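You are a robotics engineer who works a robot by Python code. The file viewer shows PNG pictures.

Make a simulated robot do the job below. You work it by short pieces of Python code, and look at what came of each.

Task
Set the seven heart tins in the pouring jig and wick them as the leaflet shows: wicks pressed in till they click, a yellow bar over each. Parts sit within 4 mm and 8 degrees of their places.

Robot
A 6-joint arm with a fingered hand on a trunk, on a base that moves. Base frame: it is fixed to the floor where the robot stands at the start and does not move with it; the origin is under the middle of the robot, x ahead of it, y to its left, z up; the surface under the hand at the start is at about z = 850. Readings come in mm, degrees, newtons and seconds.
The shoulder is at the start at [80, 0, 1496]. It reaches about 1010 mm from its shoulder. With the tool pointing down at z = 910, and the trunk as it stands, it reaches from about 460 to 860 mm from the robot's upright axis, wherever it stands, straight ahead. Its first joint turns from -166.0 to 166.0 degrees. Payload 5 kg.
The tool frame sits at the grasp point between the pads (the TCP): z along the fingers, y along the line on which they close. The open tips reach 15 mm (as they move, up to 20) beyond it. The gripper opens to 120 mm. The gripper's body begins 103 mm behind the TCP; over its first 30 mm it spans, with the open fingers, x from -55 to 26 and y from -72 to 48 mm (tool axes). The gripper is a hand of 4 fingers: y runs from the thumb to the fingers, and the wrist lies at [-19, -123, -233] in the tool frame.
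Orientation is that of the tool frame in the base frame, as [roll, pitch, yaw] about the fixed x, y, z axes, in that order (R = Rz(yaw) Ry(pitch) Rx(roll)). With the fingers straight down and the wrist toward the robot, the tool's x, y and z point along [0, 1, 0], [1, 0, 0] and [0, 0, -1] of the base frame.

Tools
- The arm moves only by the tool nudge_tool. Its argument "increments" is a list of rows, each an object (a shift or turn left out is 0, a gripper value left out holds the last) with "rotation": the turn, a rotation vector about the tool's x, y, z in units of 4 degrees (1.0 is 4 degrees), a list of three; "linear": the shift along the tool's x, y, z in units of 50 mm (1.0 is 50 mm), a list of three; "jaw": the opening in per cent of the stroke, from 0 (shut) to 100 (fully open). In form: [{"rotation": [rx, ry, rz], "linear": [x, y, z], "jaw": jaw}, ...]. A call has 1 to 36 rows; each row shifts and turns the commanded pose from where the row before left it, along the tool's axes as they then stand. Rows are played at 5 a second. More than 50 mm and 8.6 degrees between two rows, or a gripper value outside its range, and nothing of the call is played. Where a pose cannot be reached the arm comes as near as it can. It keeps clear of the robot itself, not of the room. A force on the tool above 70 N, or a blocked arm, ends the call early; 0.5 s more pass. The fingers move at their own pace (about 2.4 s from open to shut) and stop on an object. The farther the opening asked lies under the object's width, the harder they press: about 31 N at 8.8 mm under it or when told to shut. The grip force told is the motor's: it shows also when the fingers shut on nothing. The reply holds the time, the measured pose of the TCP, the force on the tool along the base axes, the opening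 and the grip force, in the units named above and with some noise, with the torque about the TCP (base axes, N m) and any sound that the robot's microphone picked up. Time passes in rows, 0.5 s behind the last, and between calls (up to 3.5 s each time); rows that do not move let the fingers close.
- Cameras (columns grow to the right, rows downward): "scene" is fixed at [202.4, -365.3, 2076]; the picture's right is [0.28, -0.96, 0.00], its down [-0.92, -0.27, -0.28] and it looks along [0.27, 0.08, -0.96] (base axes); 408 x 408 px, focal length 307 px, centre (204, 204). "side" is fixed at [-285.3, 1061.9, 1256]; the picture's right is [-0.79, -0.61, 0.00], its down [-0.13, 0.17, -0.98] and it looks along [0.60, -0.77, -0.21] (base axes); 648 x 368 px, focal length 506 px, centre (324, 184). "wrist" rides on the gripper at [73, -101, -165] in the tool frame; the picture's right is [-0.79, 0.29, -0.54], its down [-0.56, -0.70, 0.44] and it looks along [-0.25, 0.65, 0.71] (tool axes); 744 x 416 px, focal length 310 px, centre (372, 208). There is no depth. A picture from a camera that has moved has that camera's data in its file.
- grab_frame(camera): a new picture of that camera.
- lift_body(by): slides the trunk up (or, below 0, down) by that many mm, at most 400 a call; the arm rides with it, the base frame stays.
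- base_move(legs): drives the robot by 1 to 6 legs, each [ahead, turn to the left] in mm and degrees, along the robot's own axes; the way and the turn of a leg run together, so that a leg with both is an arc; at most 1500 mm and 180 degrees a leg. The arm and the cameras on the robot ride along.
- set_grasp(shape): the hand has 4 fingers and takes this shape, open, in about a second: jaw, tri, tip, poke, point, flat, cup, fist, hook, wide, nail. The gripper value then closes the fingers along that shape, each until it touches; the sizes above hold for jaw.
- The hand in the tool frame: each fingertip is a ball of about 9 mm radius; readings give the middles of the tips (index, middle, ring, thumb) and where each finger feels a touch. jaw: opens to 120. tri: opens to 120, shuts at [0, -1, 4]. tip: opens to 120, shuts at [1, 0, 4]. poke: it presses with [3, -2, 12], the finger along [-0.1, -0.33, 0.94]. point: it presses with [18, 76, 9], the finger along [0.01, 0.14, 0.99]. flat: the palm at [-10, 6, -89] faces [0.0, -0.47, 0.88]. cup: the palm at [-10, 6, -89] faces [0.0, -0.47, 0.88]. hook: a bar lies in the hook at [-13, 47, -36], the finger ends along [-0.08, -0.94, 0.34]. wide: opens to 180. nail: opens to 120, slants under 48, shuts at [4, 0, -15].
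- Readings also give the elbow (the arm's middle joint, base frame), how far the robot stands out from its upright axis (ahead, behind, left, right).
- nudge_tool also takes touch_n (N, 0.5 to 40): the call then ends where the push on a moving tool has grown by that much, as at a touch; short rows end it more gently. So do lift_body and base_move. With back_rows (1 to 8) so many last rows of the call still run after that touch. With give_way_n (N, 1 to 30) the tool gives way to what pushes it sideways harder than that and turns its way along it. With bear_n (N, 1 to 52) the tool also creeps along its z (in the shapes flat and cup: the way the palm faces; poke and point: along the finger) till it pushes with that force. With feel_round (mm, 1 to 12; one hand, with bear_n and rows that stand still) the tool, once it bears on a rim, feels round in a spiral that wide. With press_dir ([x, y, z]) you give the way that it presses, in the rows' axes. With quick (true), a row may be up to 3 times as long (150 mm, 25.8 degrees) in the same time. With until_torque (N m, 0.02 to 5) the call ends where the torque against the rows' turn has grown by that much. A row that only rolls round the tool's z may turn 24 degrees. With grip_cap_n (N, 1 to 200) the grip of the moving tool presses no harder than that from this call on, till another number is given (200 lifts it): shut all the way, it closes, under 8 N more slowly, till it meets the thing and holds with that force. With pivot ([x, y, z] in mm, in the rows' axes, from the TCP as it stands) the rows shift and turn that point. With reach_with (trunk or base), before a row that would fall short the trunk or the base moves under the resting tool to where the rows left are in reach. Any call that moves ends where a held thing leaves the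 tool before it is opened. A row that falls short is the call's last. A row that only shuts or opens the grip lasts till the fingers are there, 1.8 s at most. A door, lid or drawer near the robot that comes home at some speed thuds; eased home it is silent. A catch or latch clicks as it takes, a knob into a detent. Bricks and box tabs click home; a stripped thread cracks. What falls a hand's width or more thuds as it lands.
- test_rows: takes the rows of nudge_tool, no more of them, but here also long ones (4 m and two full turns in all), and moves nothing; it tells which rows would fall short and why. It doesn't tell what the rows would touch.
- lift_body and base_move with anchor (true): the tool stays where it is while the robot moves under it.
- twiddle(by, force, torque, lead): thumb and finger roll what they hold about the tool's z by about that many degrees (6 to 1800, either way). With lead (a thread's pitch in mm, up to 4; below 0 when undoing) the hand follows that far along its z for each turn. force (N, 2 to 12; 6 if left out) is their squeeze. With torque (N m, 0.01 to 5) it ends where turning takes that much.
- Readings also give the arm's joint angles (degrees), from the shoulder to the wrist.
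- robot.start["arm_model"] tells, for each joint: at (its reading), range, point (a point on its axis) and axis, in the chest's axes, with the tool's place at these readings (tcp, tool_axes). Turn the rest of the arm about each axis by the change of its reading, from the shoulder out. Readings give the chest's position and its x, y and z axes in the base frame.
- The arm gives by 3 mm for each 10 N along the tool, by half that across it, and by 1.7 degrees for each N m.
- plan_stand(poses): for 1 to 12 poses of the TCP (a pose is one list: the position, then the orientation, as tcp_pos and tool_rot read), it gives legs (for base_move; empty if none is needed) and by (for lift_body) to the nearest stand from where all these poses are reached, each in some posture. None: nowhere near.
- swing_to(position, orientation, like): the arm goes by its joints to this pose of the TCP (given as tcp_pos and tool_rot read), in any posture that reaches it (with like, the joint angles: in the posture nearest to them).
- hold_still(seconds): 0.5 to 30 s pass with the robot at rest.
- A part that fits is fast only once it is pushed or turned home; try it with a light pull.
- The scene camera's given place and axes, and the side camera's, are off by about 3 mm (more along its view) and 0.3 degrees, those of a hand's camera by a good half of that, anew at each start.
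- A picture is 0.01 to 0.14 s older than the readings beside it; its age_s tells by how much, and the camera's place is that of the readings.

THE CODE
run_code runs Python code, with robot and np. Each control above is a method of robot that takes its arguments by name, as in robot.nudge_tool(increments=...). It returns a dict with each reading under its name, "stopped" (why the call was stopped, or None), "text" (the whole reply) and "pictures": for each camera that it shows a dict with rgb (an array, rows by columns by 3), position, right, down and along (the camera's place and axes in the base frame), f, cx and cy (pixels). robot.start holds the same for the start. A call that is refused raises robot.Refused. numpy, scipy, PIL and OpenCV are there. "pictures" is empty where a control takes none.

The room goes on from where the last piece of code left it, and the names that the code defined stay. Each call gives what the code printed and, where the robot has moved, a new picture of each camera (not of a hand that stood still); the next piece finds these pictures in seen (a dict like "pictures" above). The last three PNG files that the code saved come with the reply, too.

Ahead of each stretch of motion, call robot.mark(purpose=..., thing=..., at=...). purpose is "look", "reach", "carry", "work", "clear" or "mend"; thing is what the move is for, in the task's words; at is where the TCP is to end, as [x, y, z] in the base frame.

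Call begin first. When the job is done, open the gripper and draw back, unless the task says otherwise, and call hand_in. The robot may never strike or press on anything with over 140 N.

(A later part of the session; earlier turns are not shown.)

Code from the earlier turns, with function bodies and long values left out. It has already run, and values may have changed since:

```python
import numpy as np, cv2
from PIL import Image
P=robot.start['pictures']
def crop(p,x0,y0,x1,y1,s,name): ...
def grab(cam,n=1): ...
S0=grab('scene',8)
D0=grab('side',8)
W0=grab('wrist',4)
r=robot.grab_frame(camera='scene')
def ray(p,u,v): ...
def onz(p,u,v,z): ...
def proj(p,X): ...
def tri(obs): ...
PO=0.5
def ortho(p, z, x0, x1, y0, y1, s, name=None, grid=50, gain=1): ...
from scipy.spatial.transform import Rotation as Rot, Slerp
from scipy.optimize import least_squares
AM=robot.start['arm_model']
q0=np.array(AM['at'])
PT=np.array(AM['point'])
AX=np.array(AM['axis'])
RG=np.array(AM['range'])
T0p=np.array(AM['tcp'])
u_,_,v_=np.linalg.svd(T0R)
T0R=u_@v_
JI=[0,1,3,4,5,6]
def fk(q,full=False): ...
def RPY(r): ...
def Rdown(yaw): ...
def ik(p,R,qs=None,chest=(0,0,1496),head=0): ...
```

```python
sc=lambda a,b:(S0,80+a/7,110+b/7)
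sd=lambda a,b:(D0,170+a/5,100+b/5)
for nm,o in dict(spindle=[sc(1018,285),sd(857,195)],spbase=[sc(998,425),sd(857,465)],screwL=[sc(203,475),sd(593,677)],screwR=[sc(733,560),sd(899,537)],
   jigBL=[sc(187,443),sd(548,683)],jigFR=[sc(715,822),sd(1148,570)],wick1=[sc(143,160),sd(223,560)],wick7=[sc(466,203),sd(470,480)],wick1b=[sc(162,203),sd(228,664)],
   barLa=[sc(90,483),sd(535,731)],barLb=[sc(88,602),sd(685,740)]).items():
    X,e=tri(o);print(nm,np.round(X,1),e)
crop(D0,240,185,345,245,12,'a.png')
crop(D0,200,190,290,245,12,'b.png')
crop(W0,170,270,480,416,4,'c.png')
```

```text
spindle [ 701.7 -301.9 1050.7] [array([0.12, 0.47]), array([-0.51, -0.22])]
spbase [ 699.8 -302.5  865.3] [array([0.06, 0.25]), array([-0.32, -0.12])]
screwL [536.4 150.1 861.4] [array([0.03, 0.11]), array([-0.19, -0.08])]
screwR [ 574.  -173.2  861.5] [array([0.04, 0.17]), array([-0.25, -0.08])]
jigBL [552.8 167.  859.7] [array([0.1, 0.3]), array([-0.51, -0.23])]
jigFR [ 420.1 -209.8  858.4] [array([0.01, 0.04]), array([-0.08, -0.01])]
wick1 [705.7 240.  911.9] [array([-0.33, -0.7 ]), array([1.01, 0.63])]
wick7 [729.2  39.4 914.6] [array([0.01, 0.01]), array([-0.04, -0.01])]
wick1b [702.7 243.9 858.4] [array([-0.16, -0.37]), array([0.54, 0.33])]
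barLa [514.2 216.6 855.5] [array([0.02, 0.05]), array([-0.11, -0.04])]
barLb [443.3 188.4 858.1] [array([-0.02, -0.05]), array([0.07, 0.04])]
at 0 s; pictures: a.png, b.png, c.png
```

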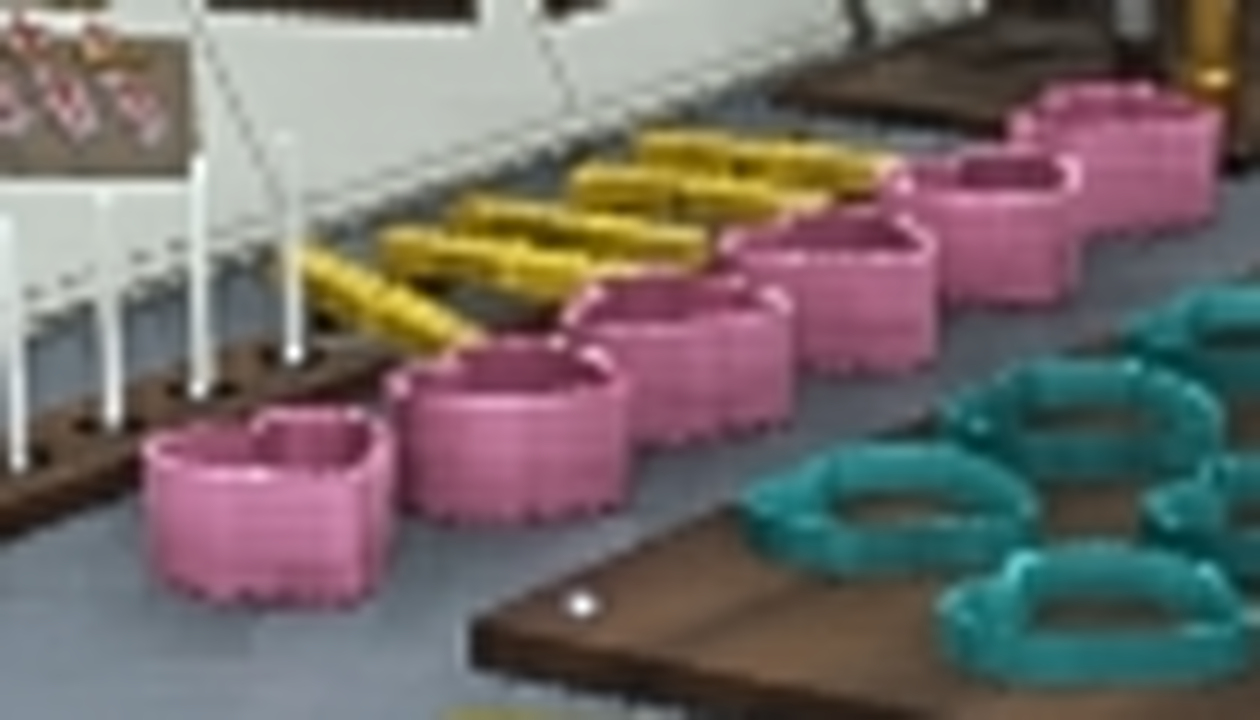

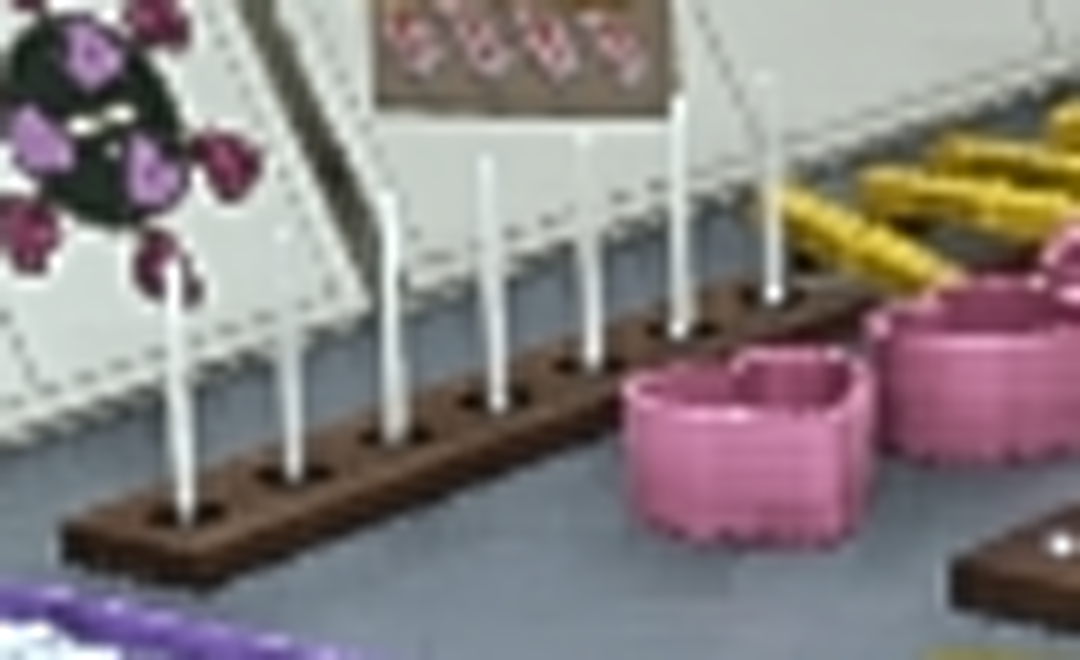

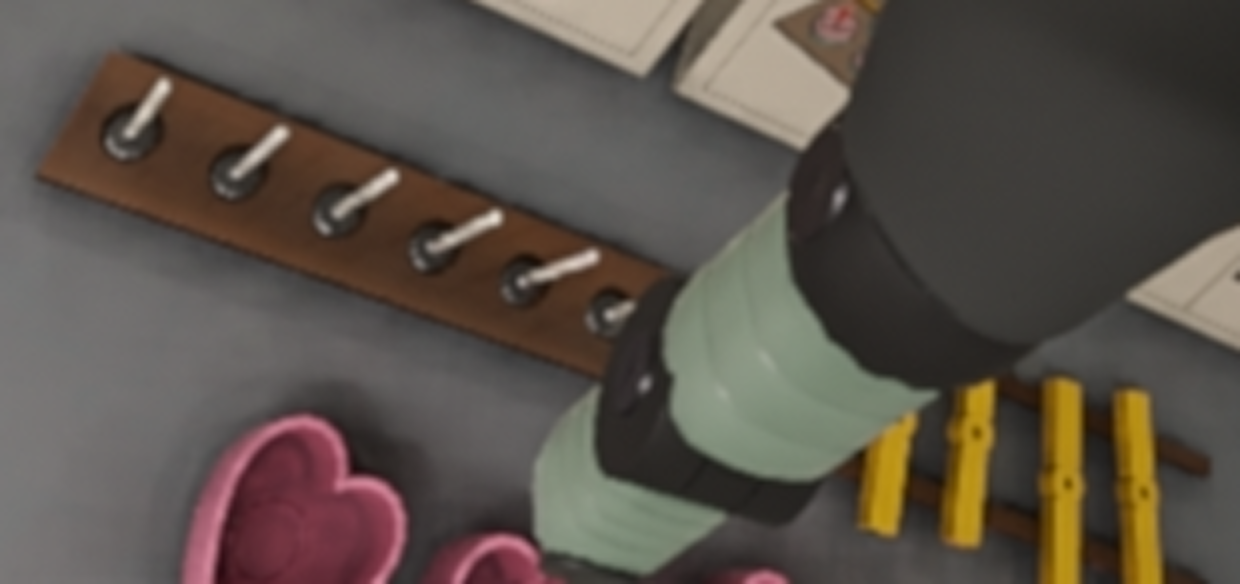

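```python
X,e=tri([(S0,0+315/7,90+338/7),(D0,590/4,180+357/4)]);print('farbar near end',X,e)
print('farbar far end',onz(D0,577/4,180+308/4,857), onz(W0,8,213,857))
poses={'jFL138':((440,100,885),138),'jFR138':((468,-145,885),138),'jFM138':((450,20,885),138),'jFM138h':((450,20,950),138),'jFM96h':((450,20,970),96),'jFM54h':((450,20,950),54),'jFR7':((468,-145,930),7),'jBL7':((520,68,930),7),'t6_155':((680,-222,875),155),'t6_113':((680,-222,875),113),
'w1':((700,245,895),96),'b1':((740,-5,865),-5),'b5':((760,-172,870),12),'b5_':((760,-172,870),192),'bL':((478,200,858),201),'bL_':((478,200,858),21),'bF':((655,475,858),150),'tF95':((573,-742,875),95),'tF70':((573,-742,875),70),'tF47':((573,-742,875),47)}
def best(p,yaw,chest,head):
    a=np.degrees(np.arctan2(p[1]-chest[1],p[0]-chest[0]))-head
    qs=q0.copy();qs[0]=-a;qs[4]=0;qs[5]=-70;qs[6]=-(yaw-90-a-head)
    return ik(p,Rdown(yaw),qs,chest,head)
for bx,by,h,dz in [(0,0,0,0),(0,0,0,-100),(0,0,0,-150),(0,0,0,-200),(0,-150,0,-150),(0,-200,-45,-150),(0,-250,-83,-150)]:
    print(bx,by,h,dz,' '.join(f"{k}:{'ok' if (r:=best(p,y,(bx,by,1496+dz),h))[1]<1 else 'X%d'%r[1]}/{r[0][3]:.0f}/{r[0][5]:.0f}/z{r[2][2]:.0f}" for k,(p,y) in poses.items()))
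```

```text
farbar near end [633.50345699 491.72989604 854.24661779] [array([0.11, 0.19]), array([-0.38, -0.22])]
farbar far end [696.48400304 457.53216573 857.        ] [689.34440053 467.90693626 857.        ]
0 0 0 0 jFL138:ok/113/-76/z1090 jFR138:ok/97/-96/z1092 jFM138:ok/111/-84/z1088 jFM138h:ok/120/-94/z1087 jFM96h:ok/131/-78/z1094 jFM54h:ok/126/-88/z1091 jFR7:ok/112/-99/z1088 jBL7:ok/96/-114/z1102 t6_155:X11/12/-73/z1288 t6_113:ok/58/-67/z1161 w1:ok/70/-59/z1140 b1:X16/12/-77/z1284 b5:ok/20/-63/z1261 b5_:X92/12/-80/z1307 bL:ok/81/-99/z1108 bL_:ok/84/-106/z1103 bF:X6/12/-33/z1277 tF95:X155/12/-45/z1313 tF70:X124/12/-34/z1306 tF47:X105/12/-25/z1301
0 0 0 -100 jFL138:ok/128/-92/z988 jFR138:ok/111/-109/z996 jFM138:ok/125/-99/z987 jFM138h:ok/132/-109/z988 jFM96h:ok/143/-99/z987 jFM54h:ok/138/-105/z987 jFR7:ok/124/-113/z991 jBL7:X51/109/-115/z1001 t6_155:ok/45/-94/z1142 t6_113:ok/75/-81/z1060 w1:ok/85/-75/z1046 b1:ok/42/-98/z1146 b5:ok/54/-84/z1114 b5_:X61/12/-90/z1251 bL:ok/96/-112/z1011 bL_:X20/99/-115/z1003 bF:ok/50/-59/z1118 tF95:X121/12/-53/z1254 tF70:X88/12/-42/z1248 tF47:X67/12/-34/z1245
0 0 0 -150 jFL138:ok/134/-101/z937 jFR138:X2/116/-115/z951 jFM138:ok/130/-107/z938 jFM138h:X7/137/-115/z942 jFM96h:X4/147/-110/z939 jFM54h:ok/143/-114/z938 jFR7:X17/129/-115/z944 jBL7:X77/115/-115/z952 t6_155:ok/54/-101/z1090 t6_113:ok/81/-88/z1017 w1:ok/90/-82/z1004 b1:ok/51/-105/z1092 b5:ok/61/-90/z1066 b5_:X49/12/-94/z1224 bL:X13/102/-115/z964 bL_:X48/105/-115/z952 bF:ok/59/-67/z1067 tF95:X108/12/-57/z1227 tF70:X74/12/-46/z1221 tF47:X52/12/-38/z1219
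0 0 0 -200 jFL138:ok/139/-110/z889 jFR138:X30/121/-115/z903 jFM138:ok/135/-114/z891 jFM138h:X37/141/-115/z894 jFM96h:X31/147/-115/z895 jFM54h:X27/147/-115/z890 jFR7:X44/133/-115/z895 jBL7:X101/119/-115/z904 t6_155:ok/60/-107/z1047 t6_113:ok/86/-94/z977 w1:ok/94/-89/z966 b1:ok/58/-111/z1047 b5:ok/67/-96/z1024 b5_:X39/12/-98/z1198 bL:X41/107/-115/z915 bL_:X75/111/-115/z902 bF:ok/65/-74/z1024 tF95:X98/12/-60/z1200 tF70:X63/12/-50/z1196 tF47:X40/12/-43/z1194
0 -150 0 -150 jFL138:ok/129/-93/z939 jFR138:ok/127/-107/z939 jFM138:ok/131/-96/z938 jFM138h:ok/137/-108/z943 jFM96h:ok/143/-111/z942 jFM54h:X26/132/-115/z943 jFR7:X68/127/-115/z939 jBL7:X108/98/-115/z975 t6_155:ok/74/-101/z1033 t6_113:ok/95/-87/z986 w1:ok/71/-77/z1052 b1:ok/23/-101/z1176 b5:ok/60/-97/z1070 b5_:X19/12/-91/z1218 bL:ok/91/-105/z986 bL_:X54/77/-115/z1006 bF:X22/12/-40/z1208 tF95:X9/12/-64/z1218 tF70:ok/46/-66/z1114 tF47:ok/57/-65/z1080
0 -200 -45 -150 jFL138:ok/116/-89/z951 jFR138:ok/126/-99/z940 jFM138:ok/122/-92/z944 jFM138h:ok/128/-103/z954 jFM96h:ok/129/-109/z958 jFM54h:X30/116/-115/z964 jFR7:X96/116/-115/z947 jBL7:X79/18/-115/z1207 t6_155:ok/75/-96/z1032 t6_113:ok/93/-83/z988 w1:ok/35/-63/z1156 b1:X45/12/-94/z1220 b5:ok/39/-94/z1131 b5_:X27/12/-86/z1219 bL:ok/73/-95/z1030 bL_:ok/47/-115/z1101 bF:X99/12/-33/z1212 tF95:ok/58/-81/z1078 tF70:ok/72/-75/z1041 tF47:ok/77/-73/z1026
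0 -250 -83 -150 jFL138:ok/101/-84/z977 jFR138:ok/117/-94/z950 jFM138:ok/109/-88/z962 jFM138h:ok/114/-98/z976 jFM96h:ok/114/-105/z983 jFM54h:X11/99/-115/z1004 jFR7:X96/99/-115/z974 jBL7:X12/29/-115/z1189 t6_155:ok/63/-87/z1065 t6_113:ok/82/-77/z1013 w1:X54/12/-47/z1229 b1:X101/12/-90/z1228 b5:X33/12/-82/z1219 b5_:X61/12/-79/z1224 bL:ok/43/-82/z1113 bL_:X34/12/-96/z1214 bF:X172/12/-28/z1216 tF95:ok/66/-81/z1056 tF70:ok/77/-76/z1027 tF47:ok/81/-75/z1018
at 0 s; pictures: none, as the robot has not moved
```

```python
cur=robot.start
LOG=[]
def upd(r,show=True):
    global cur
    cur=r
    if show:
        print('t',r['clock'],'p',r['tcp_pos'],'rot',r['tool_rot'],'F',r['wrist_force'],'open',r['opening'],'g',r['grasp_force'],'stop',r['stopped'])
        known=('clock','tcp_pos','tool_rot','wrist_force','ft_torque','opening','grasp_force','shape','fingertips','joint angles','elbow','trunk travel','robot x','stands out','chest ')
        for l in r['text'].split('\n'):
            if not l.startswith(known): print('   |',l)
    return r
def pose(): return np.array(cur['tcp_pos'],float),RPY(cur['tool_rot'])
def plan(wps,v=42,w=7.5,acc=16,vend=None,start=None,jaw0=None):
    """wps: (pos, R or yaw, blend[, jaw]) ; returns list of (p,R,jaw)"""
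    p0,R0=start if start is not None else pose()
    Ps=[np.r_[p0,0,0,0]];B=[0];J=[np.nan]
    for wp in wps:
        R=Rdown(wp[1]) if np.isscalar(wp[1]) else wp[1]
        Ps.append(np.r_[wp[0],np.degrees(Rot.from_matrix(R@R0.T).as_rotvec())]);B.append(wp[2] if len(wp)>2 else 0);J.append(wp[3] if len(wp)>3 else np.nan)
    Ps=np.array(Ps);k=v/w
    ln=lambda d:max(np.linalg.norm(d[:3]),k*np.linalg.norm(d[3:]),1e-6)
    Ps=np.c_[Ps,np.arange(len(Ps))];pts=[Ps[0]]
    for i in range(1,len(Ps)-1):
        la,lb=ln((Ps[i]-Ps[i-1])[:6]),ln((Ps[i+1]-Ps[i])[:6])
        a=Ps[i]+(Ps[i-1]-Ps[i])*min(B[i]/la,.5 if i>1 else .95);b=Ps[i]+(Ps[i+1]-Ps[i])*min(B[i]/lb,.5 if i<len(Ps)-2 else .95)
        for t in np.linspace(0,1,15): pts.append((1-t)**2*a+2*t*(1-t)*Ps[i]+t*t*b)
    pts.append(Ps[-1]);pts=np.array(pts)
    s=np.r_[0,np.cumsum([ln(d[:6]) for d in np.diff(pts,axis=0)])];L=s[-1]
    ss=np.linspace(0,L,400);mid=(ss[1:]+ss[:-1])/2
    dec=acc if vend is None else vend
    vv=np.minimum(v,np.minimum(np.sqrt(2*acc*mid),np.sqrt(2*dec*(L-mid))))
    tt=np.r_[0,np.cumsum(np.diff(ss)/vv)];n=max(1,int(np.ceil(tt[-1])))
    sk=np.interp(np.linspace(0,tt[-1],n+1)[1:],tt,ss)
    out=[]
    for x in sk:
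        q=np.array([np.interp(x,s,pts[:,j]) for j in range(7)])
        seg=min(int(np.ceil(q[6]-1e-6)),len(J)-1)
        js=[j for j in J[:seg+1] if not np.isnan(j)]
        out.append((q[:3],Rot.from_rotvec(np.radians(q[3:6])).as_matrix()@R0,js[-1] if js else None))
    return out
def rows_of(seq,start=None):
    p,R=start if start is not None else pose();rows=[]
    for q,Q,j in seq:
        row={'linear':(R.T@(q-p)/50).tolist(),'rotation':(np.degrees(Rot.from_matrix(R.T@Q).as_rotvec())/4).tolist()}
        if j is not None: row['jaw']=float(np.clip(j/1.2,0,100))
        rows.append(row);p,R=q,Q
    return rows
def go(wps,test=True,show=True,v=42,w=7.5,acc=16,vend=None,**kw):
    rows=rows_of(plan(wps,v,w,acc,vend))
    if test:
        t=robot.test_rows(increments=rows)
        if show=='all' or 'short' in t['text'].lower() and 'no row' not in t['text'].lower() : print('TEST:',t['text'])
    r=upd(robot.nudge_tool(increments=rows,**kw),show)
    if show: print('   rows',len(rows),'err',np.round(np.array(r['tcp_pos'])-wps[-1][0],1))
    return r
def snap(name=None,n=3):
    p=grab('wrist',n);p['tcp']=pose();p['name']=name;LOG.append(p);return p
robot.mark(purpose='reach',thing='heart tin 1',at=[630,150,875])
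r=upd(robot.set_grasp(shape='tri'));print(r['text'])
t=robot.test_rows(increments=rows_of(plan([((590,130,1020),115,0,80)])));print(t)
```

```text
t 0.9 p [692.2, 177.7, 1134.4] rot [180.0, 0.0, 90.0] F [0.3, 0.2, 0.2] open 118.5 g 0.0 stop None
clock: 0.9
tcp_pos: [692.2, 177.7, 1134.4]
tool_rot: [180.0, 0.0, 90.0]
wrist_force: [0.3, 0.2, 0.2]
ft_torque: [0.01, 0.02, -0.01]
opening: 118.5
grasp_force: 0.0
shape: tri
fingertips: [[11.0, 68.5, 3.7], [-10.3, 68.7, 4.5], [-32.8, -9.0, -62.4], [0.5, -70.1, 2.7]]
joint angles: [-18.0, 30.3, 0.0, 102.6, -10.8, -97.2, 13.2]
elbow: [309.4, 73.8, 1164.1]
trunk travel left (down, up): [-775.0, 65.0]
robot x, y, heading: [-0.0, 0.5, 0.1]
stands out: [784.0, 296.0, 338.0, 338.0]
chest position: [0.6, -0.6, 1496.2]
chest axes: [[1.0, 0.0, 0.0], [0.0, 1.0, -0.0001], [0.0, 0.0001, 1.0]]
{'stopped': None, 'text': 'every row is in reach\nfingertips at the last pose, as now bent (base frame): [[647.0, 169.0, 1016.0], [657.0, 149.0, 1015.0], [596.0, 97.0, 1083.0], [526.0, 101.0, 1018.0]]', 'every row is in reach': '', 'fingertips at the last pose, as now bent (base frame)': [[647.0, 169.0, 1016.0], [657.0, 149.0, 1015.0], [596.0, 97.0, 1083.0], [526.0, 101.0, 1018.0]], 'pictures': {}}
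at 1 s; pictures: scene, wrist, side
```

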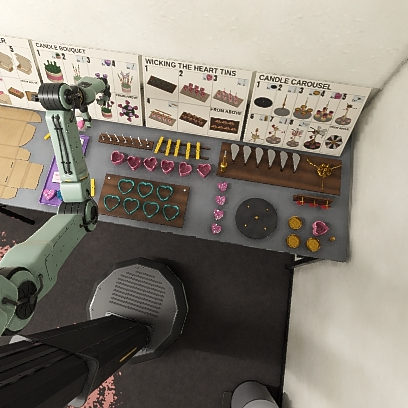

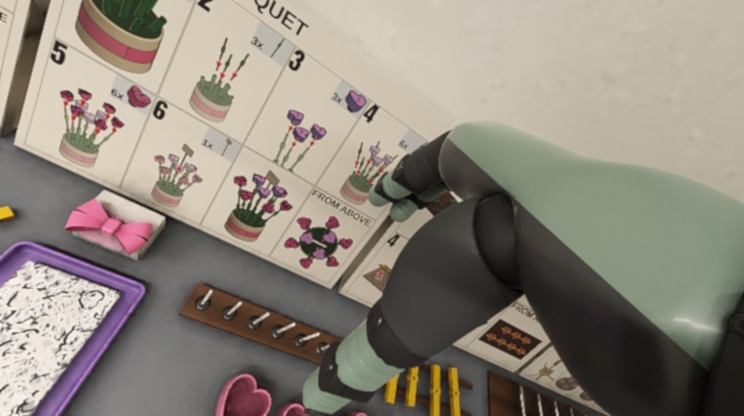

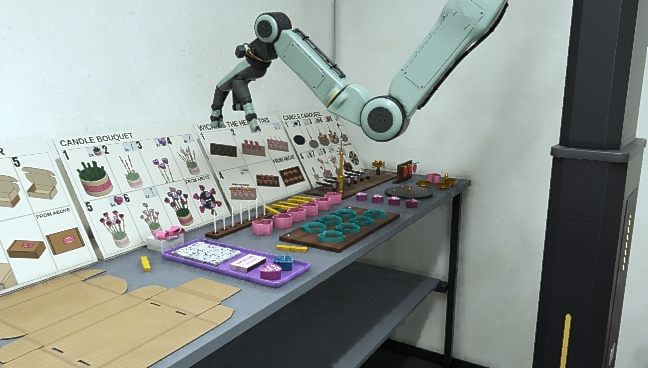

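```python
def go(wps,test=True,show=True,v=42,w=7.5,acc=16,vend=None,**kw):
    rows=rows_of(plan(wps,v,w,acc,vend))
    if test:
        t=robot.test_rows(increments=rows)
        if 'every row is in reach' not in t['text']:
            print('TEST:',t['text']);raise RuntimeError('not in reach')
    r=upd(robot.nudge_tool(increments=rows,**kw),show)
    if show: print('   rows',len(rows),'err',np.round(np.array(r['tcp_pos'])-wps[-1][0],1))
    return r
go([((608,108,1005),115,0,80)])
A1=snap('A1')
upd(robot.lift_body(by=-55))
A2=snap('A2')
print(cur['text'])
crop(A1,0,0,744,416,2,'a.png');crop(A2,200,130,460,400,4,'b.png')
```

```text
t 2.8 p [605.6, 108.9, 1004.0] rot [179.9, 0.0, 115.0] F [0.0, 0.8, 0.5] open 80.5 g 0.0 stop None
   | joints allow a turn about the tool's z of: [100.0, -80.0]
   rows 7 err [-2.4  0.9 -1. ]
t 4.0 p [607.2, 109.1, 949.6] rot [-179.9, 0.0, 114.9] F [0.2, -0.5, -0.4] open 80.5 g 0.2 stop None
clock: 4.0
tcp_pos: [607.2, 109.1, 949.6]
tool_rot: [-179.9, 0.0, 114.9]
wrist_force: [0.2, -0.5, -0.4]
ft_torque: [0.0, 0.04, 0.01]
opening: 80.5
grasp_force: 0.2
shape: tri
fingertips: [[12.4, 48.9, 4.7], [-11.4, 49.5, 5.1], [-33.3, -7.3, -65.0], [0.0, -50.7, 3.5]]
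joint angles: [-5.3, 10.4, 0.0, 109.4, 11.7, -84.6, -17.0]
elbow: [191.9, 10.2, 1045.7]
trunk travel left (down, up): [-720.0, 120.0]
robot x, y, heading: [-0.0, 0.5, 0.1]
stands out: [694.0, 296.0, 338.0, 338.0]
chest position: [1.1, -0.6, 1440.3]
chest axes: [[1.0, 0.0, 0.0], [0.0, 1.0, 0.0], [0.0, 0.0, 1.0]]
at 4 s; pictures: scene, wrist, side, a.png, b.png
```

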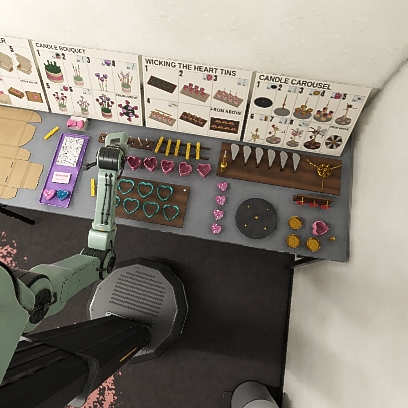

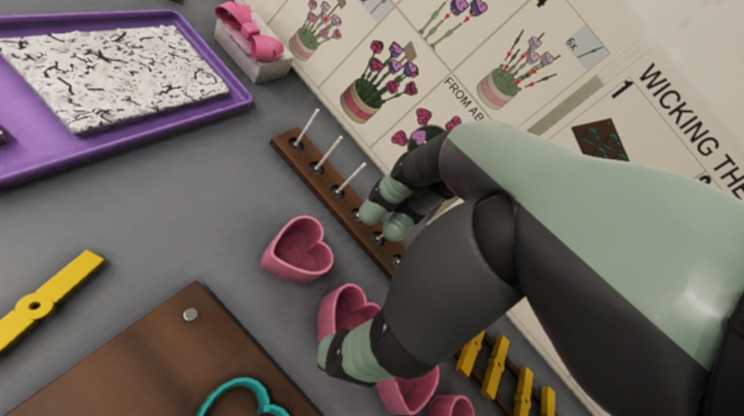

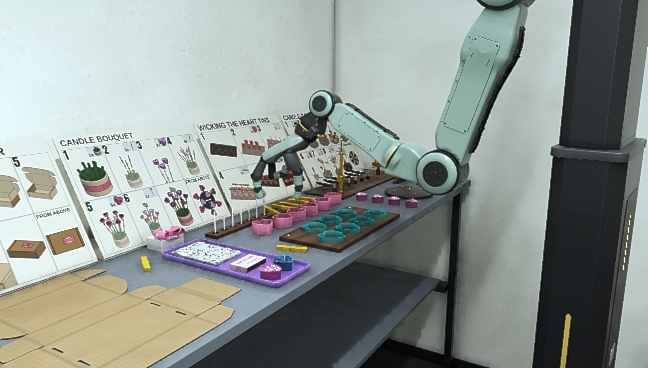

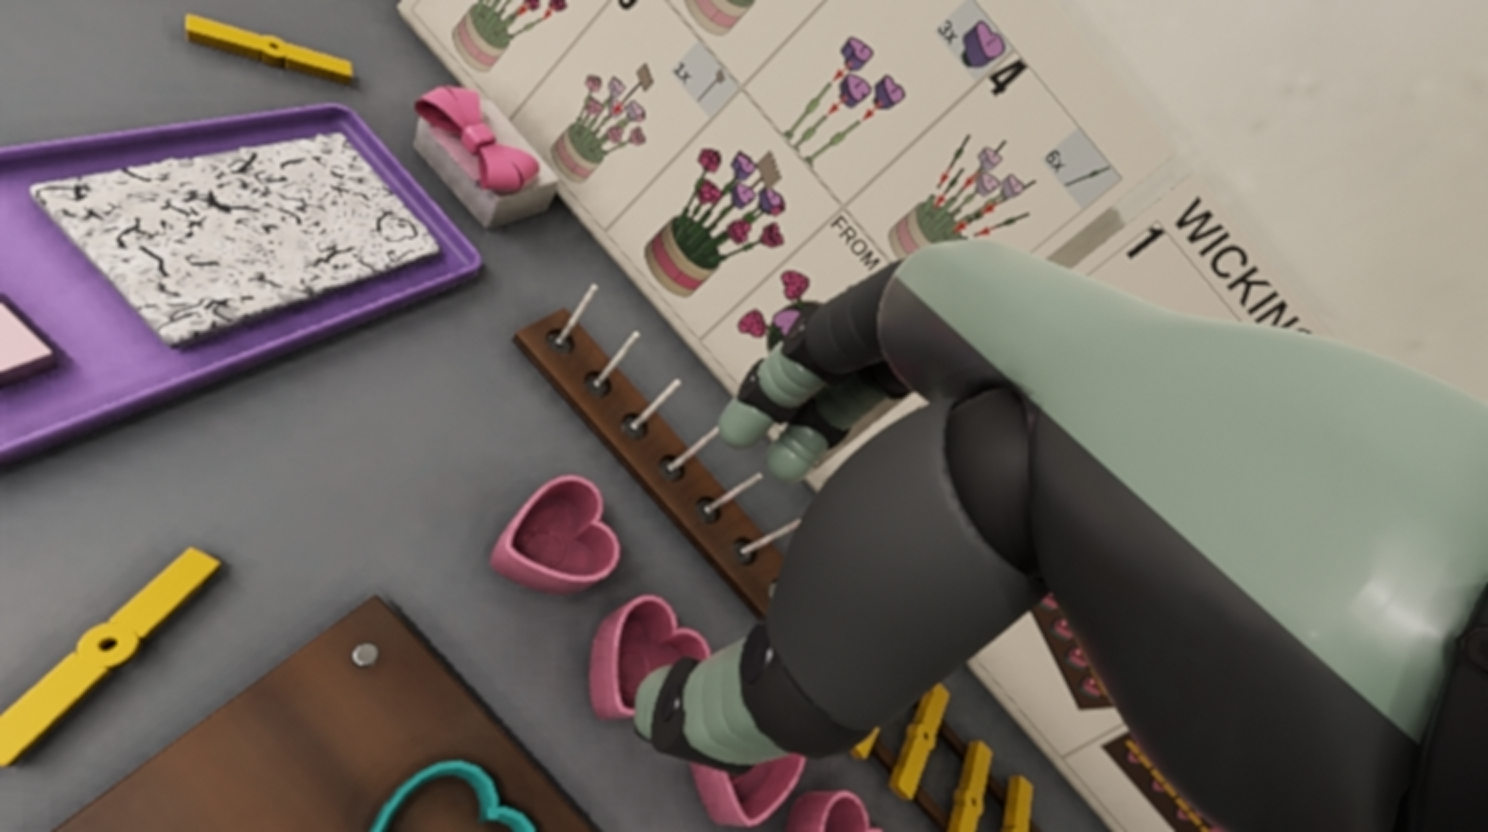

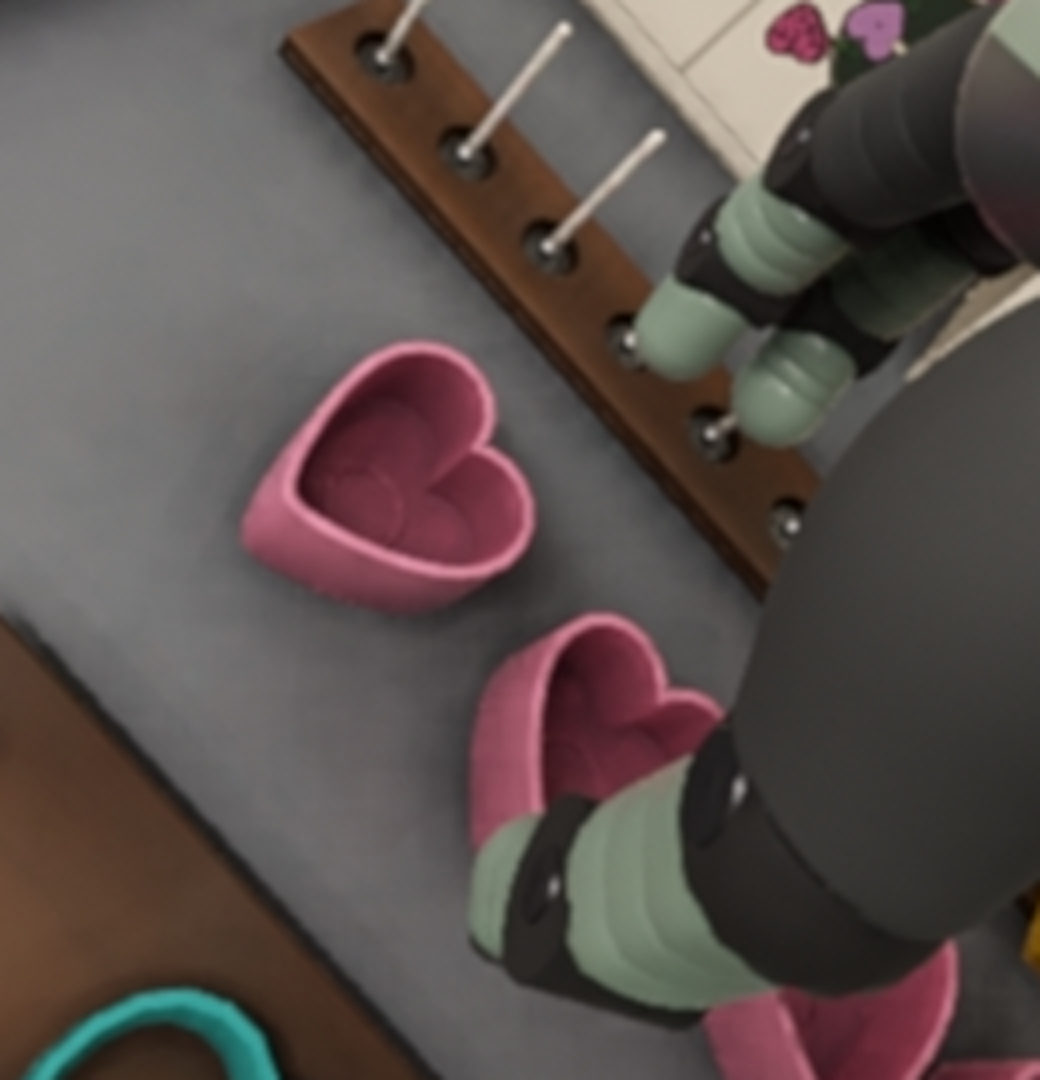

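```python
def camR(p): return np.array([p['right'],p['down'],p['along']]).T
Rs=RPY(robot.start['tool_rot']);ps=np.array(robot.start['tcp_pos'])
for p in (P['wrist'],W0,A1,A2): print(p['position'],p['right'],p['along'],p['age_s'])
MR=Rs.T@camR(P['wrist']);Mt=Rs.T@(P['wrist']['position']-ps);print(MR,Mt)
def tcp_of(p):
    R=camR(p)@MR.T;return np.array(p['position'])-R@Mt,R
for p in (W0,A1,A2): t,R=tcp_of(p);print(t,Rot.from_matrix(R).as_euler('xyz',degrees=True))
for i in range(4):
    p=robot.grab_frame(camera='wrist');print(p.keys(),p['pictures']['wrist']['position'],p['pictures']['wrist']['along'])
crop(A1,235,225,325,310,10,'a.png');crop(A2,250,205,345,295,10,'b.png');crop(W0,205,365,285,416,10,'c.png')
```

```text
[ 590.7  251.5 1299.1] [ 0.2885 -0.7887  0.5429] [ 0.6533 -0.2523 -0.7138] 0.024
[ 590.7  251.5 1299.1] [ 0.2885 -0.7887  0.5429] [ 0.6533 -0.2523 -0.7138] 0.024
[ 483.7  133.4 1169. ] [ 0.5953 -0.5943  0.5408] [ 0.6981  0.0492 -0.7143] 0.025
[ 484.4  132.9 1115.2] [ 0.5945 -0.5949  0.5409] [ 0.6984  0.0487 -0.7141] 0.055
[[-0.7887 -0.5607 -0.2523]
 [ 0.2885 -0.6999  0.6533]
 [-0.5429  0.4425  0.7138]] [  73.8 -101.6 -164.8]
[ 692.28311393  177.69761029 1134.29008691] [ 1.80000000e+02 -1.27222187e-14  9.00000000e+01]
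[ 606.80648505  109.85358901 1004.01944253] [ 1.79986670e+02 -1.55962361e-01  1.14995120e+02]
[607.54291934 109.27504265 950.25113439] [ 1.79965918e+02 -1.55792992e-01  1.14941403e+02]
dict_keys(['stopped', 'text', 'taken', 'pictures']) [ 484.4  132.9 1115.2] [ 0.6984  0.0487 -0.7141]
dict_keys(['stopped', 'text', 'taken', 'pictures']) [ 484.4  132.9 1115.2] [ 0.6984  0.0487 -0.7141]
dict_keys(['stopped', 'text', 'taken', 'pictures']) [ 484.4  132.9 1115.2] [ 0.6984  0.0487 -0.7141]
dict_keys(['stopped', 'text', 'taken', 'pictures']) [ 484.4  132.9 1115.2] [ 0.6984  0.0487 -0.7141]
at 4 s; pictures: a.png, b.png, c.png
```

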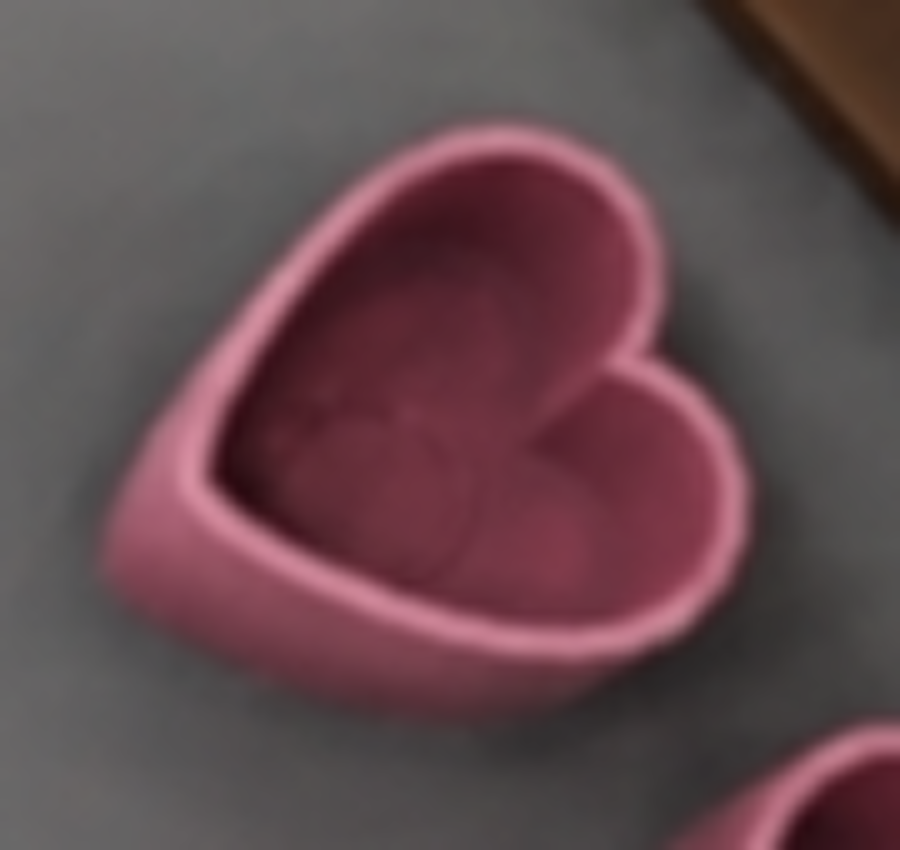

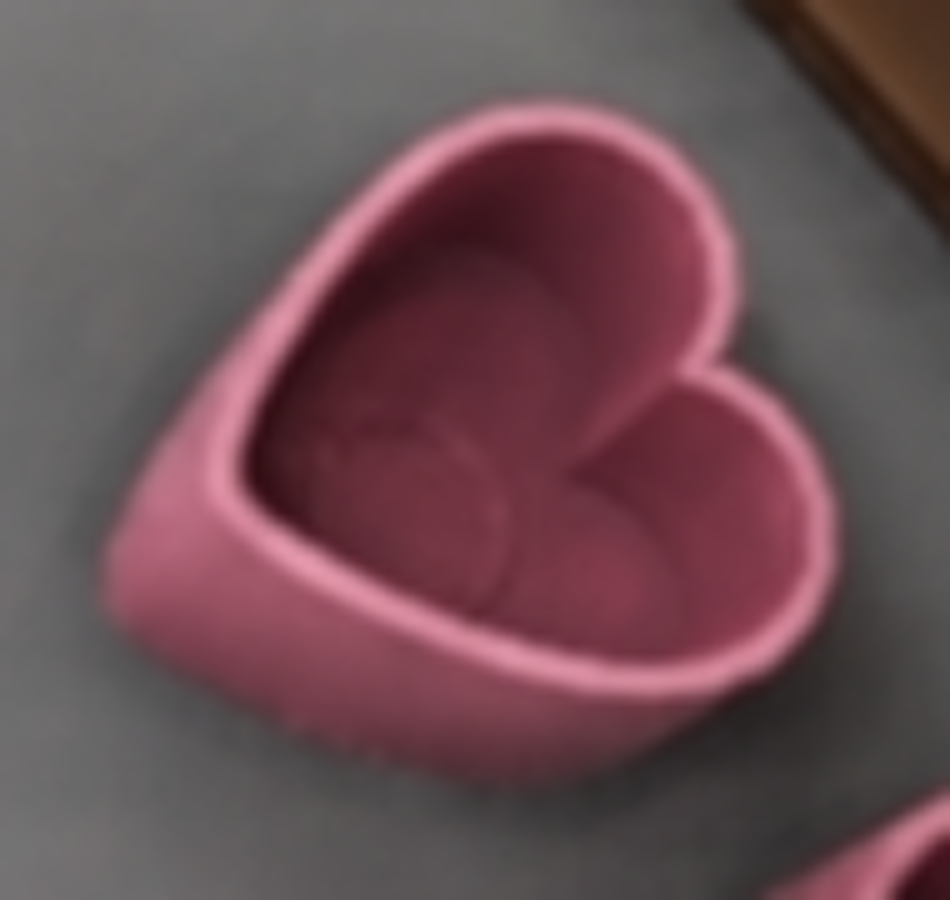

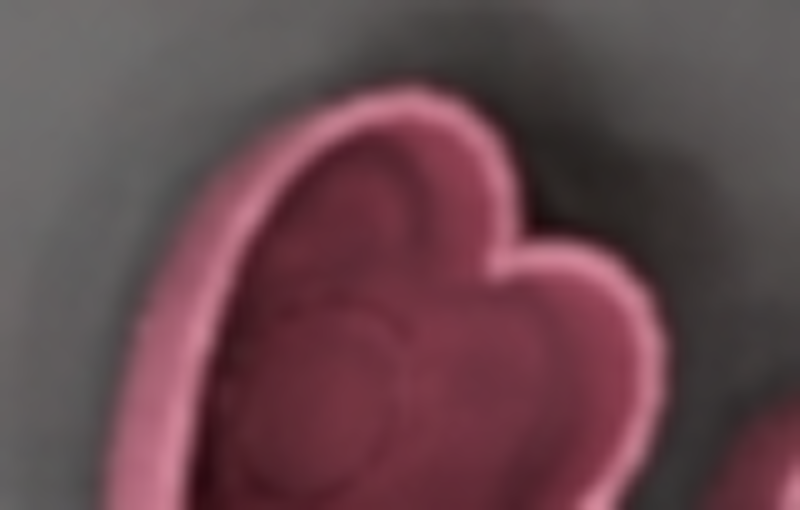

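```python
a1=lambda a,b:(A1,235+a/10,225+b/10);a2=lambda a,b:(A2,250+a/10,205+b/10);w0=lambda a,b:(W0,205+a/10,365+b/10)
for nm,o in dict(notch=[a1(628,358),a2(700,368),w0(505,262)],point=[a1(196,488),a2(226,500)],notchfloor=[a1(520,442),a2(565,470)],pointfloor=[a1(102,565),a2(105,590)],
   screw=[(A1,365/2,654/2),(A2,190.8,314.2)],wick1=[(A1,594/2,287/2),(A2,317.6,110.5),(W0,170+166/4,270+84/4)],wick2=[(A1,636/2,335/2),(A2,200+564/4,130+28/4),(W0,170+284/4,270+131/4)],
   wick3=[(A1,677/2,383/2),(A2,200+657/4,130+135/4),(W0,170+392/4,270+175/4)],wick1b=[(A1,562/2,339/2),(A2,200+386/4,130+55/4),(W0,170+131/4,270+133/4)]).items():
    X,e=tri(o);print(nm,np.round(X,1),e)
def circ3(p,C,r,im,x0,y0,s,col=(0,255,0)):
    d=C-np.array(p['position']);d/=np.linalg.norm(d);a=np.cross(d,[0,0,1]);a/=np.linalg.norm(a);b=np.cross(d,a)
    t=np.linspace(0,2*np.pi,60);uv=(proj(p,C+r*(np.outer(np.cos(t),a)+np.outer(np.sin(t),b)))-[x0,y0])*s
    cv2.polylines(im,[np.round((uv-.5)*8).astype(np.int32)],True,col,1,cv2.LINE_AA,3)
def zoom(p,x0,y0,x1,y1,s,gain=1): 
    im=cv2.resize(p['rgb'][y0:y1,x0:x1],None,fx=s,fy=s,interpolation=cv2.INTER_CUBIC)
    return np.clip(im*float(gain),0,255).astype(np.uint8)
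im=zoom(A2,300,170,440,400,5);t,R=tcp_of(A2)
for f in [[12,49.2,4.7],[-11.4,49.5,5.1],[0,-50,3.5]]: circ3(A2,t+R@f,9,im,300,170,5)
Image.fromarray(im).save('a.png')
ims=[ortho(p,878,590,680,105,195,6,None,10) for p in (W0,A1,A2)]
Image.fromarray(np.hstack(ims)).save('b.png')
ims=[ortho(p,853,590,680,105,195,6,None,10,1.6) for p in (W0,A1,A2)]
Image.fromarray(np.hstack(ims)).save('c.png')
```

```text
notch [637.  150.  880.7] [array([0.59, 0.34]), array([-0.2 , -0.26]), array([-0.39,  0.13])]
point [594.8 162.6 879.2] [array([0.47, 0.42]), array([-0.52, -0.49])]
notchfloor [631.9 150.5 860.4] [array([0.21, 0.24]), array([-0.23, -0.27])]
pointfloor [590.2 163.3 861.4] [array([0.19, 0.16]), array([-0.2 , -0.18])]
screw [528.5 158.5 870.5] [array([0.67, 0.31]), array([-0.77, -0.37])]
wick1 [699.2 254.2 915.2] [array([0.91, 0.27]), array([-0.17, -0.05]), array([-0.84,  0.2 ])]
wick2 [702.9 220.1 915.6] [array([ 0.81, -0.03]), array([0.02, 0.29]), array([-0.87,  0.22])]
wick3 [706.8 186.3 915.1] [array([ 0.73, -0.32]), array([-0.25,  0.44]), array([-0.49,  0.2 ])]
wick1b [697.5 253.8 863.1] [array([0.01, 0.45]), array([-0.05, -0.47]), array([ 0.02, -0.06])]
at 4 s; pictures: a.png, b.png, c.png
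```

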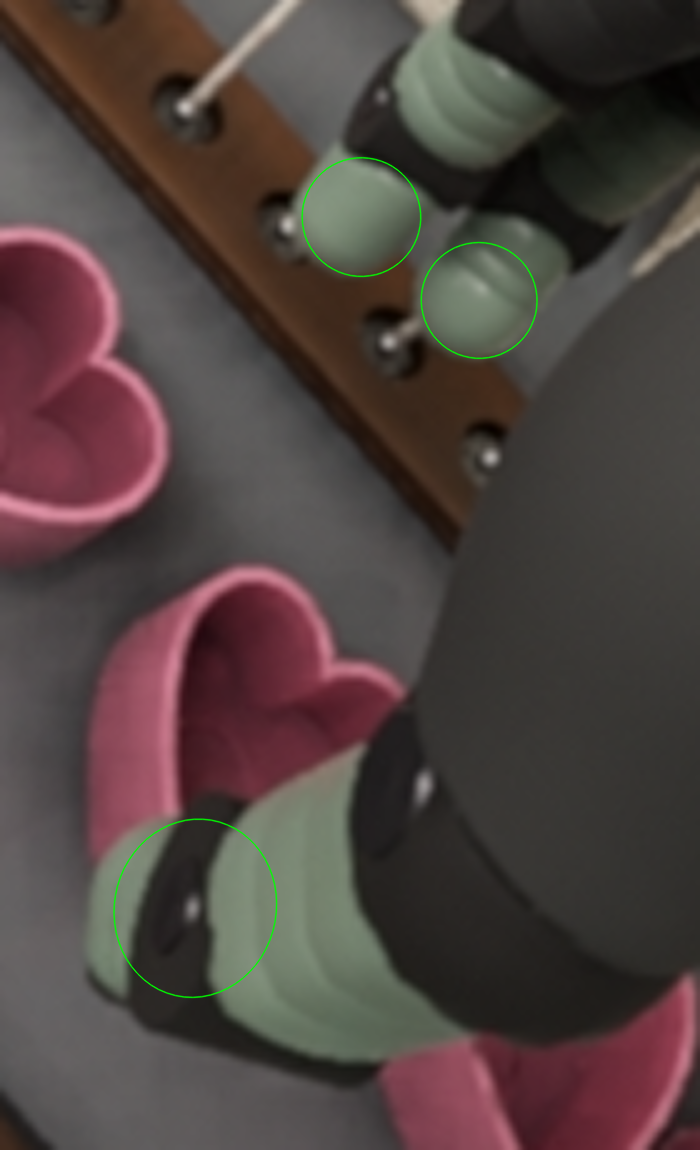

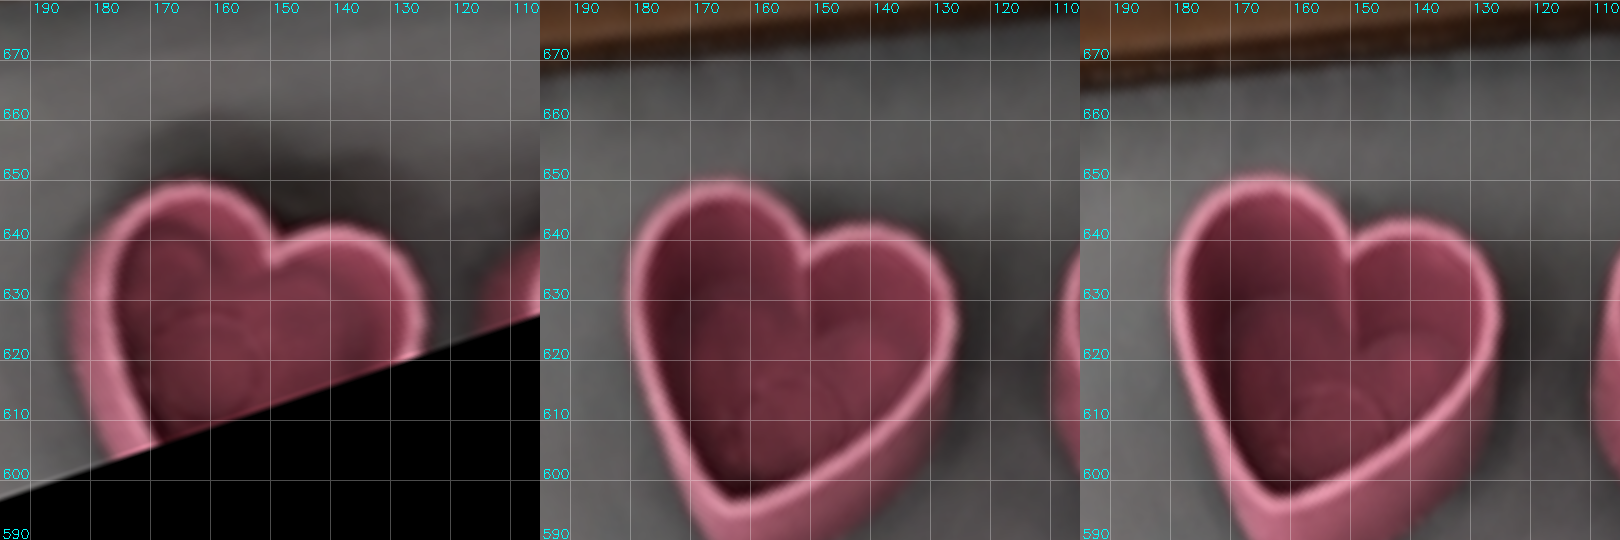

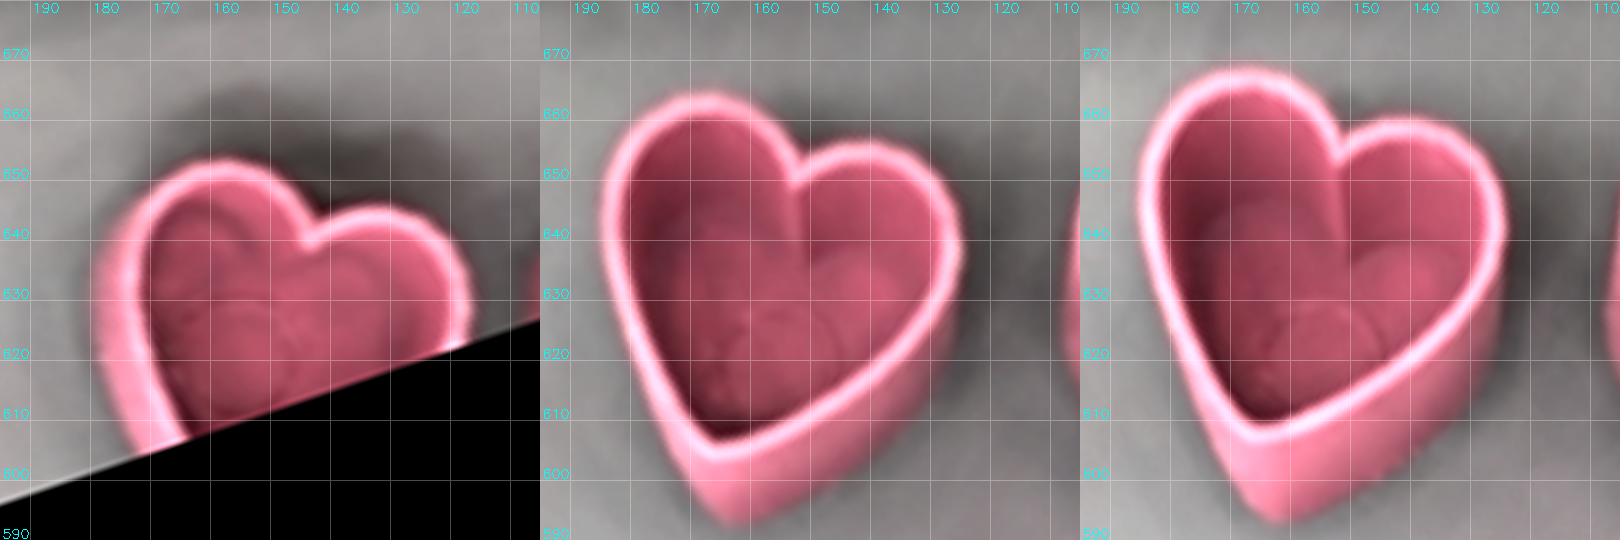

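```python
from scipy.interpolate import splprep,splev
from scipy.ndimage import map_coordinates, gaussian_filter1d
def samp(img,uv): return map_coordinates(img,[uv[...,1]-PO,uv[...,0]-PO],order=3 if img.size<1 else 1,mode='nearest')
def R2(a): a=np.radians(a);return np.array([[np.cos(a),-np.sin(a)],[np.sin(a),np.cos(a)]])
# heart frame: a along point->notch, b to the left
pix=[(1263,507),(1222,437),(1192,360),(1178,290),(1188,232),(1222,192),(1263,182),(1305,192),(1335,220),(1349,250)]
pts=np.array([[680-v/6,195-(u-1080)/6] for u,v in pix])
c0=np.array([620.8,155.3]);th0=-16.6
half=(pts-c0)@R2(th0);half[0,1]=0;half[-1,1]=0
def mk(half,n=40,s=0):
    tck,u=splprep(half.T,s=s,k=3);h=np.array(splev(np.linspace(0,1,n),tck)).T
    d=np.array(splev(np.linspace(0,1,n),tck,der=1)).T;d/=np.linalg.norm(d,axis=1)[:,None]
    nn=np.c_[-d[:,1],d[:,0]]
    return np.r_[h,h[::-1]*[1,-1]],np.r_[nn,nn[::-1]*[1,-1]]
HT,HN=mk(half)
def up4(p,chan):
    key='up_'+chan
    if key not in p:
        f=p.get('f32',p['rgb'].astype(np.float32))
        g={'pink':f[...,0]*.5+f[...,1]*.25+f[...,2]*.25,'teal':f[...,1]*.6+f[...,2]*.4-f[...,0]*.5,'lum':f.mean(-1),'yel':(f[...,0]+f[...,1])/2-f[...,2]}[chan]
        p[key]=cv2.resize(g.astype(np.float32),None,fx=4,fy=4,interpolation=cv2.INTER_CUBIC)
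    return p[key]
def ridge(p,X,N,rng=2.5,chan='pink',w=1.4):
    ts=np.arange(-rng-w,rng+w+.01,.1);k=int(round(w/.1))
    uv=proj(p,X[:,None,:]+ts[None,:,None]*N[:,None,:]);I=samp(up4(p,chan),uv*4)
    I=gaussian_filter1d(I,2,axis=1)
    sc=np.minimum(I[:,k:-k]-I[:,:-2*k],I[:,k:-k]-I[:,2*k:])+.3*I[:,k:-k];j=sc.argmax(1);ii=np.arange(len(X))
    st=sc[ii,j]-.3*I[ii,j+k]
    u0=uv[:,len(ts)//2];ins=(u0[:,0]>3)&(u0[:,0]<p['rgb'].shape[1]-3)&(u0[:,1]>3)&(u0[:,1]<p['rgb'].shape[0]-3)
    return ts[k:-k][j],st*ins,uv[ii,j+k]
def world(c,th,z,T=None,N=None):
    T=HT if T is None else T;N=HN if N is None else N
    return np.c_[T@R2(th).T+c,np.full(len(T),z)],np.c_[N@R2(th).T,np.zeros(len(T))]
c=c0.copy();th=th0
for it in range(6):
    X,N=world(c,th,878);o,st,_=ridge(A2,X,N,2)
    ok=st>2;J=np.c_[N[:,0],N[:,1],(-(X[:,1]-c[1])*N[:,0]+(X[:,0]-c[0])*N[:,1])*np.pi/180]
    anti=(o-o[::-1])/2;Ja=(J-J[::-1])/2
    d=np.linalg.lstsq(Ja[ok],anti[ok],rcond=1e-3)[0];c+=d[:2];th+=d[2]
    sym=((o+o[::-1])/2)[:40];h=HT[:40]+HN[:40]*sym[:,None]*.8;h[0]=h[1]+(h[1]-h[2])*h[1,1]/(h[2,1]-h[1,1]);h[-1]=h[-2]+(h[-2]-h[-3])*h[-2,1]/(h[-3,1]-h[-2,1])
    HT,HN=mk(h,40,.4)
print(c,th,o.std());print(np.round(HT[:40:3],1))
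def draw(im,p,X,x0,y0,s,col=(0,255,0),closed=True):
    uv=(proj(p,X)-[x0,y0])*s-.5
    cv2.polylines(im,[np.round(uv*8).astype(np.int32)],closed,col,1,cv2.LINE_AA,3)
im=zoom(A2,250,205,345,295,10,1.3);draw(im,A2,world(c,th,878)[0],250,205,10)
for z in (850,):draw(im,A2,world(c,th,z,HT+HN*.8)[0],250,205,10,(0,255,255))
t=np.linspace(0,2*np.pi,50);draw(im,A2,np.c_[c[0]+9*np.cos(t),c[1]+9*np.sin(t),t*0+853],250,205,10,(255,255,0))
Image.fromarray(im).save('a.png')
ortho(A2,857,430,530,160,250,10,'b.png',10)
```

```text
[620.87154054 155.53988452] -17.23963465158799 0.19387093000241185
[[-27.2   0. ]
 [-23.8   5.6]
 [-19.5  10.4]
 [-14.6  14.7]
 [ -9.4  18.7]
 [ -3.9  22.4]
 [  2.   25.1]
 [  8.4  26.3]
 [ 14.9  25.6]
 [ 20.5  22.5]
 [ 24.2  17.3]
 [ 25.   11. ]
 [ 23.    4.7]
 [ 18.2   0.1]]
at 4 s; pictures: a.png, b.png
```

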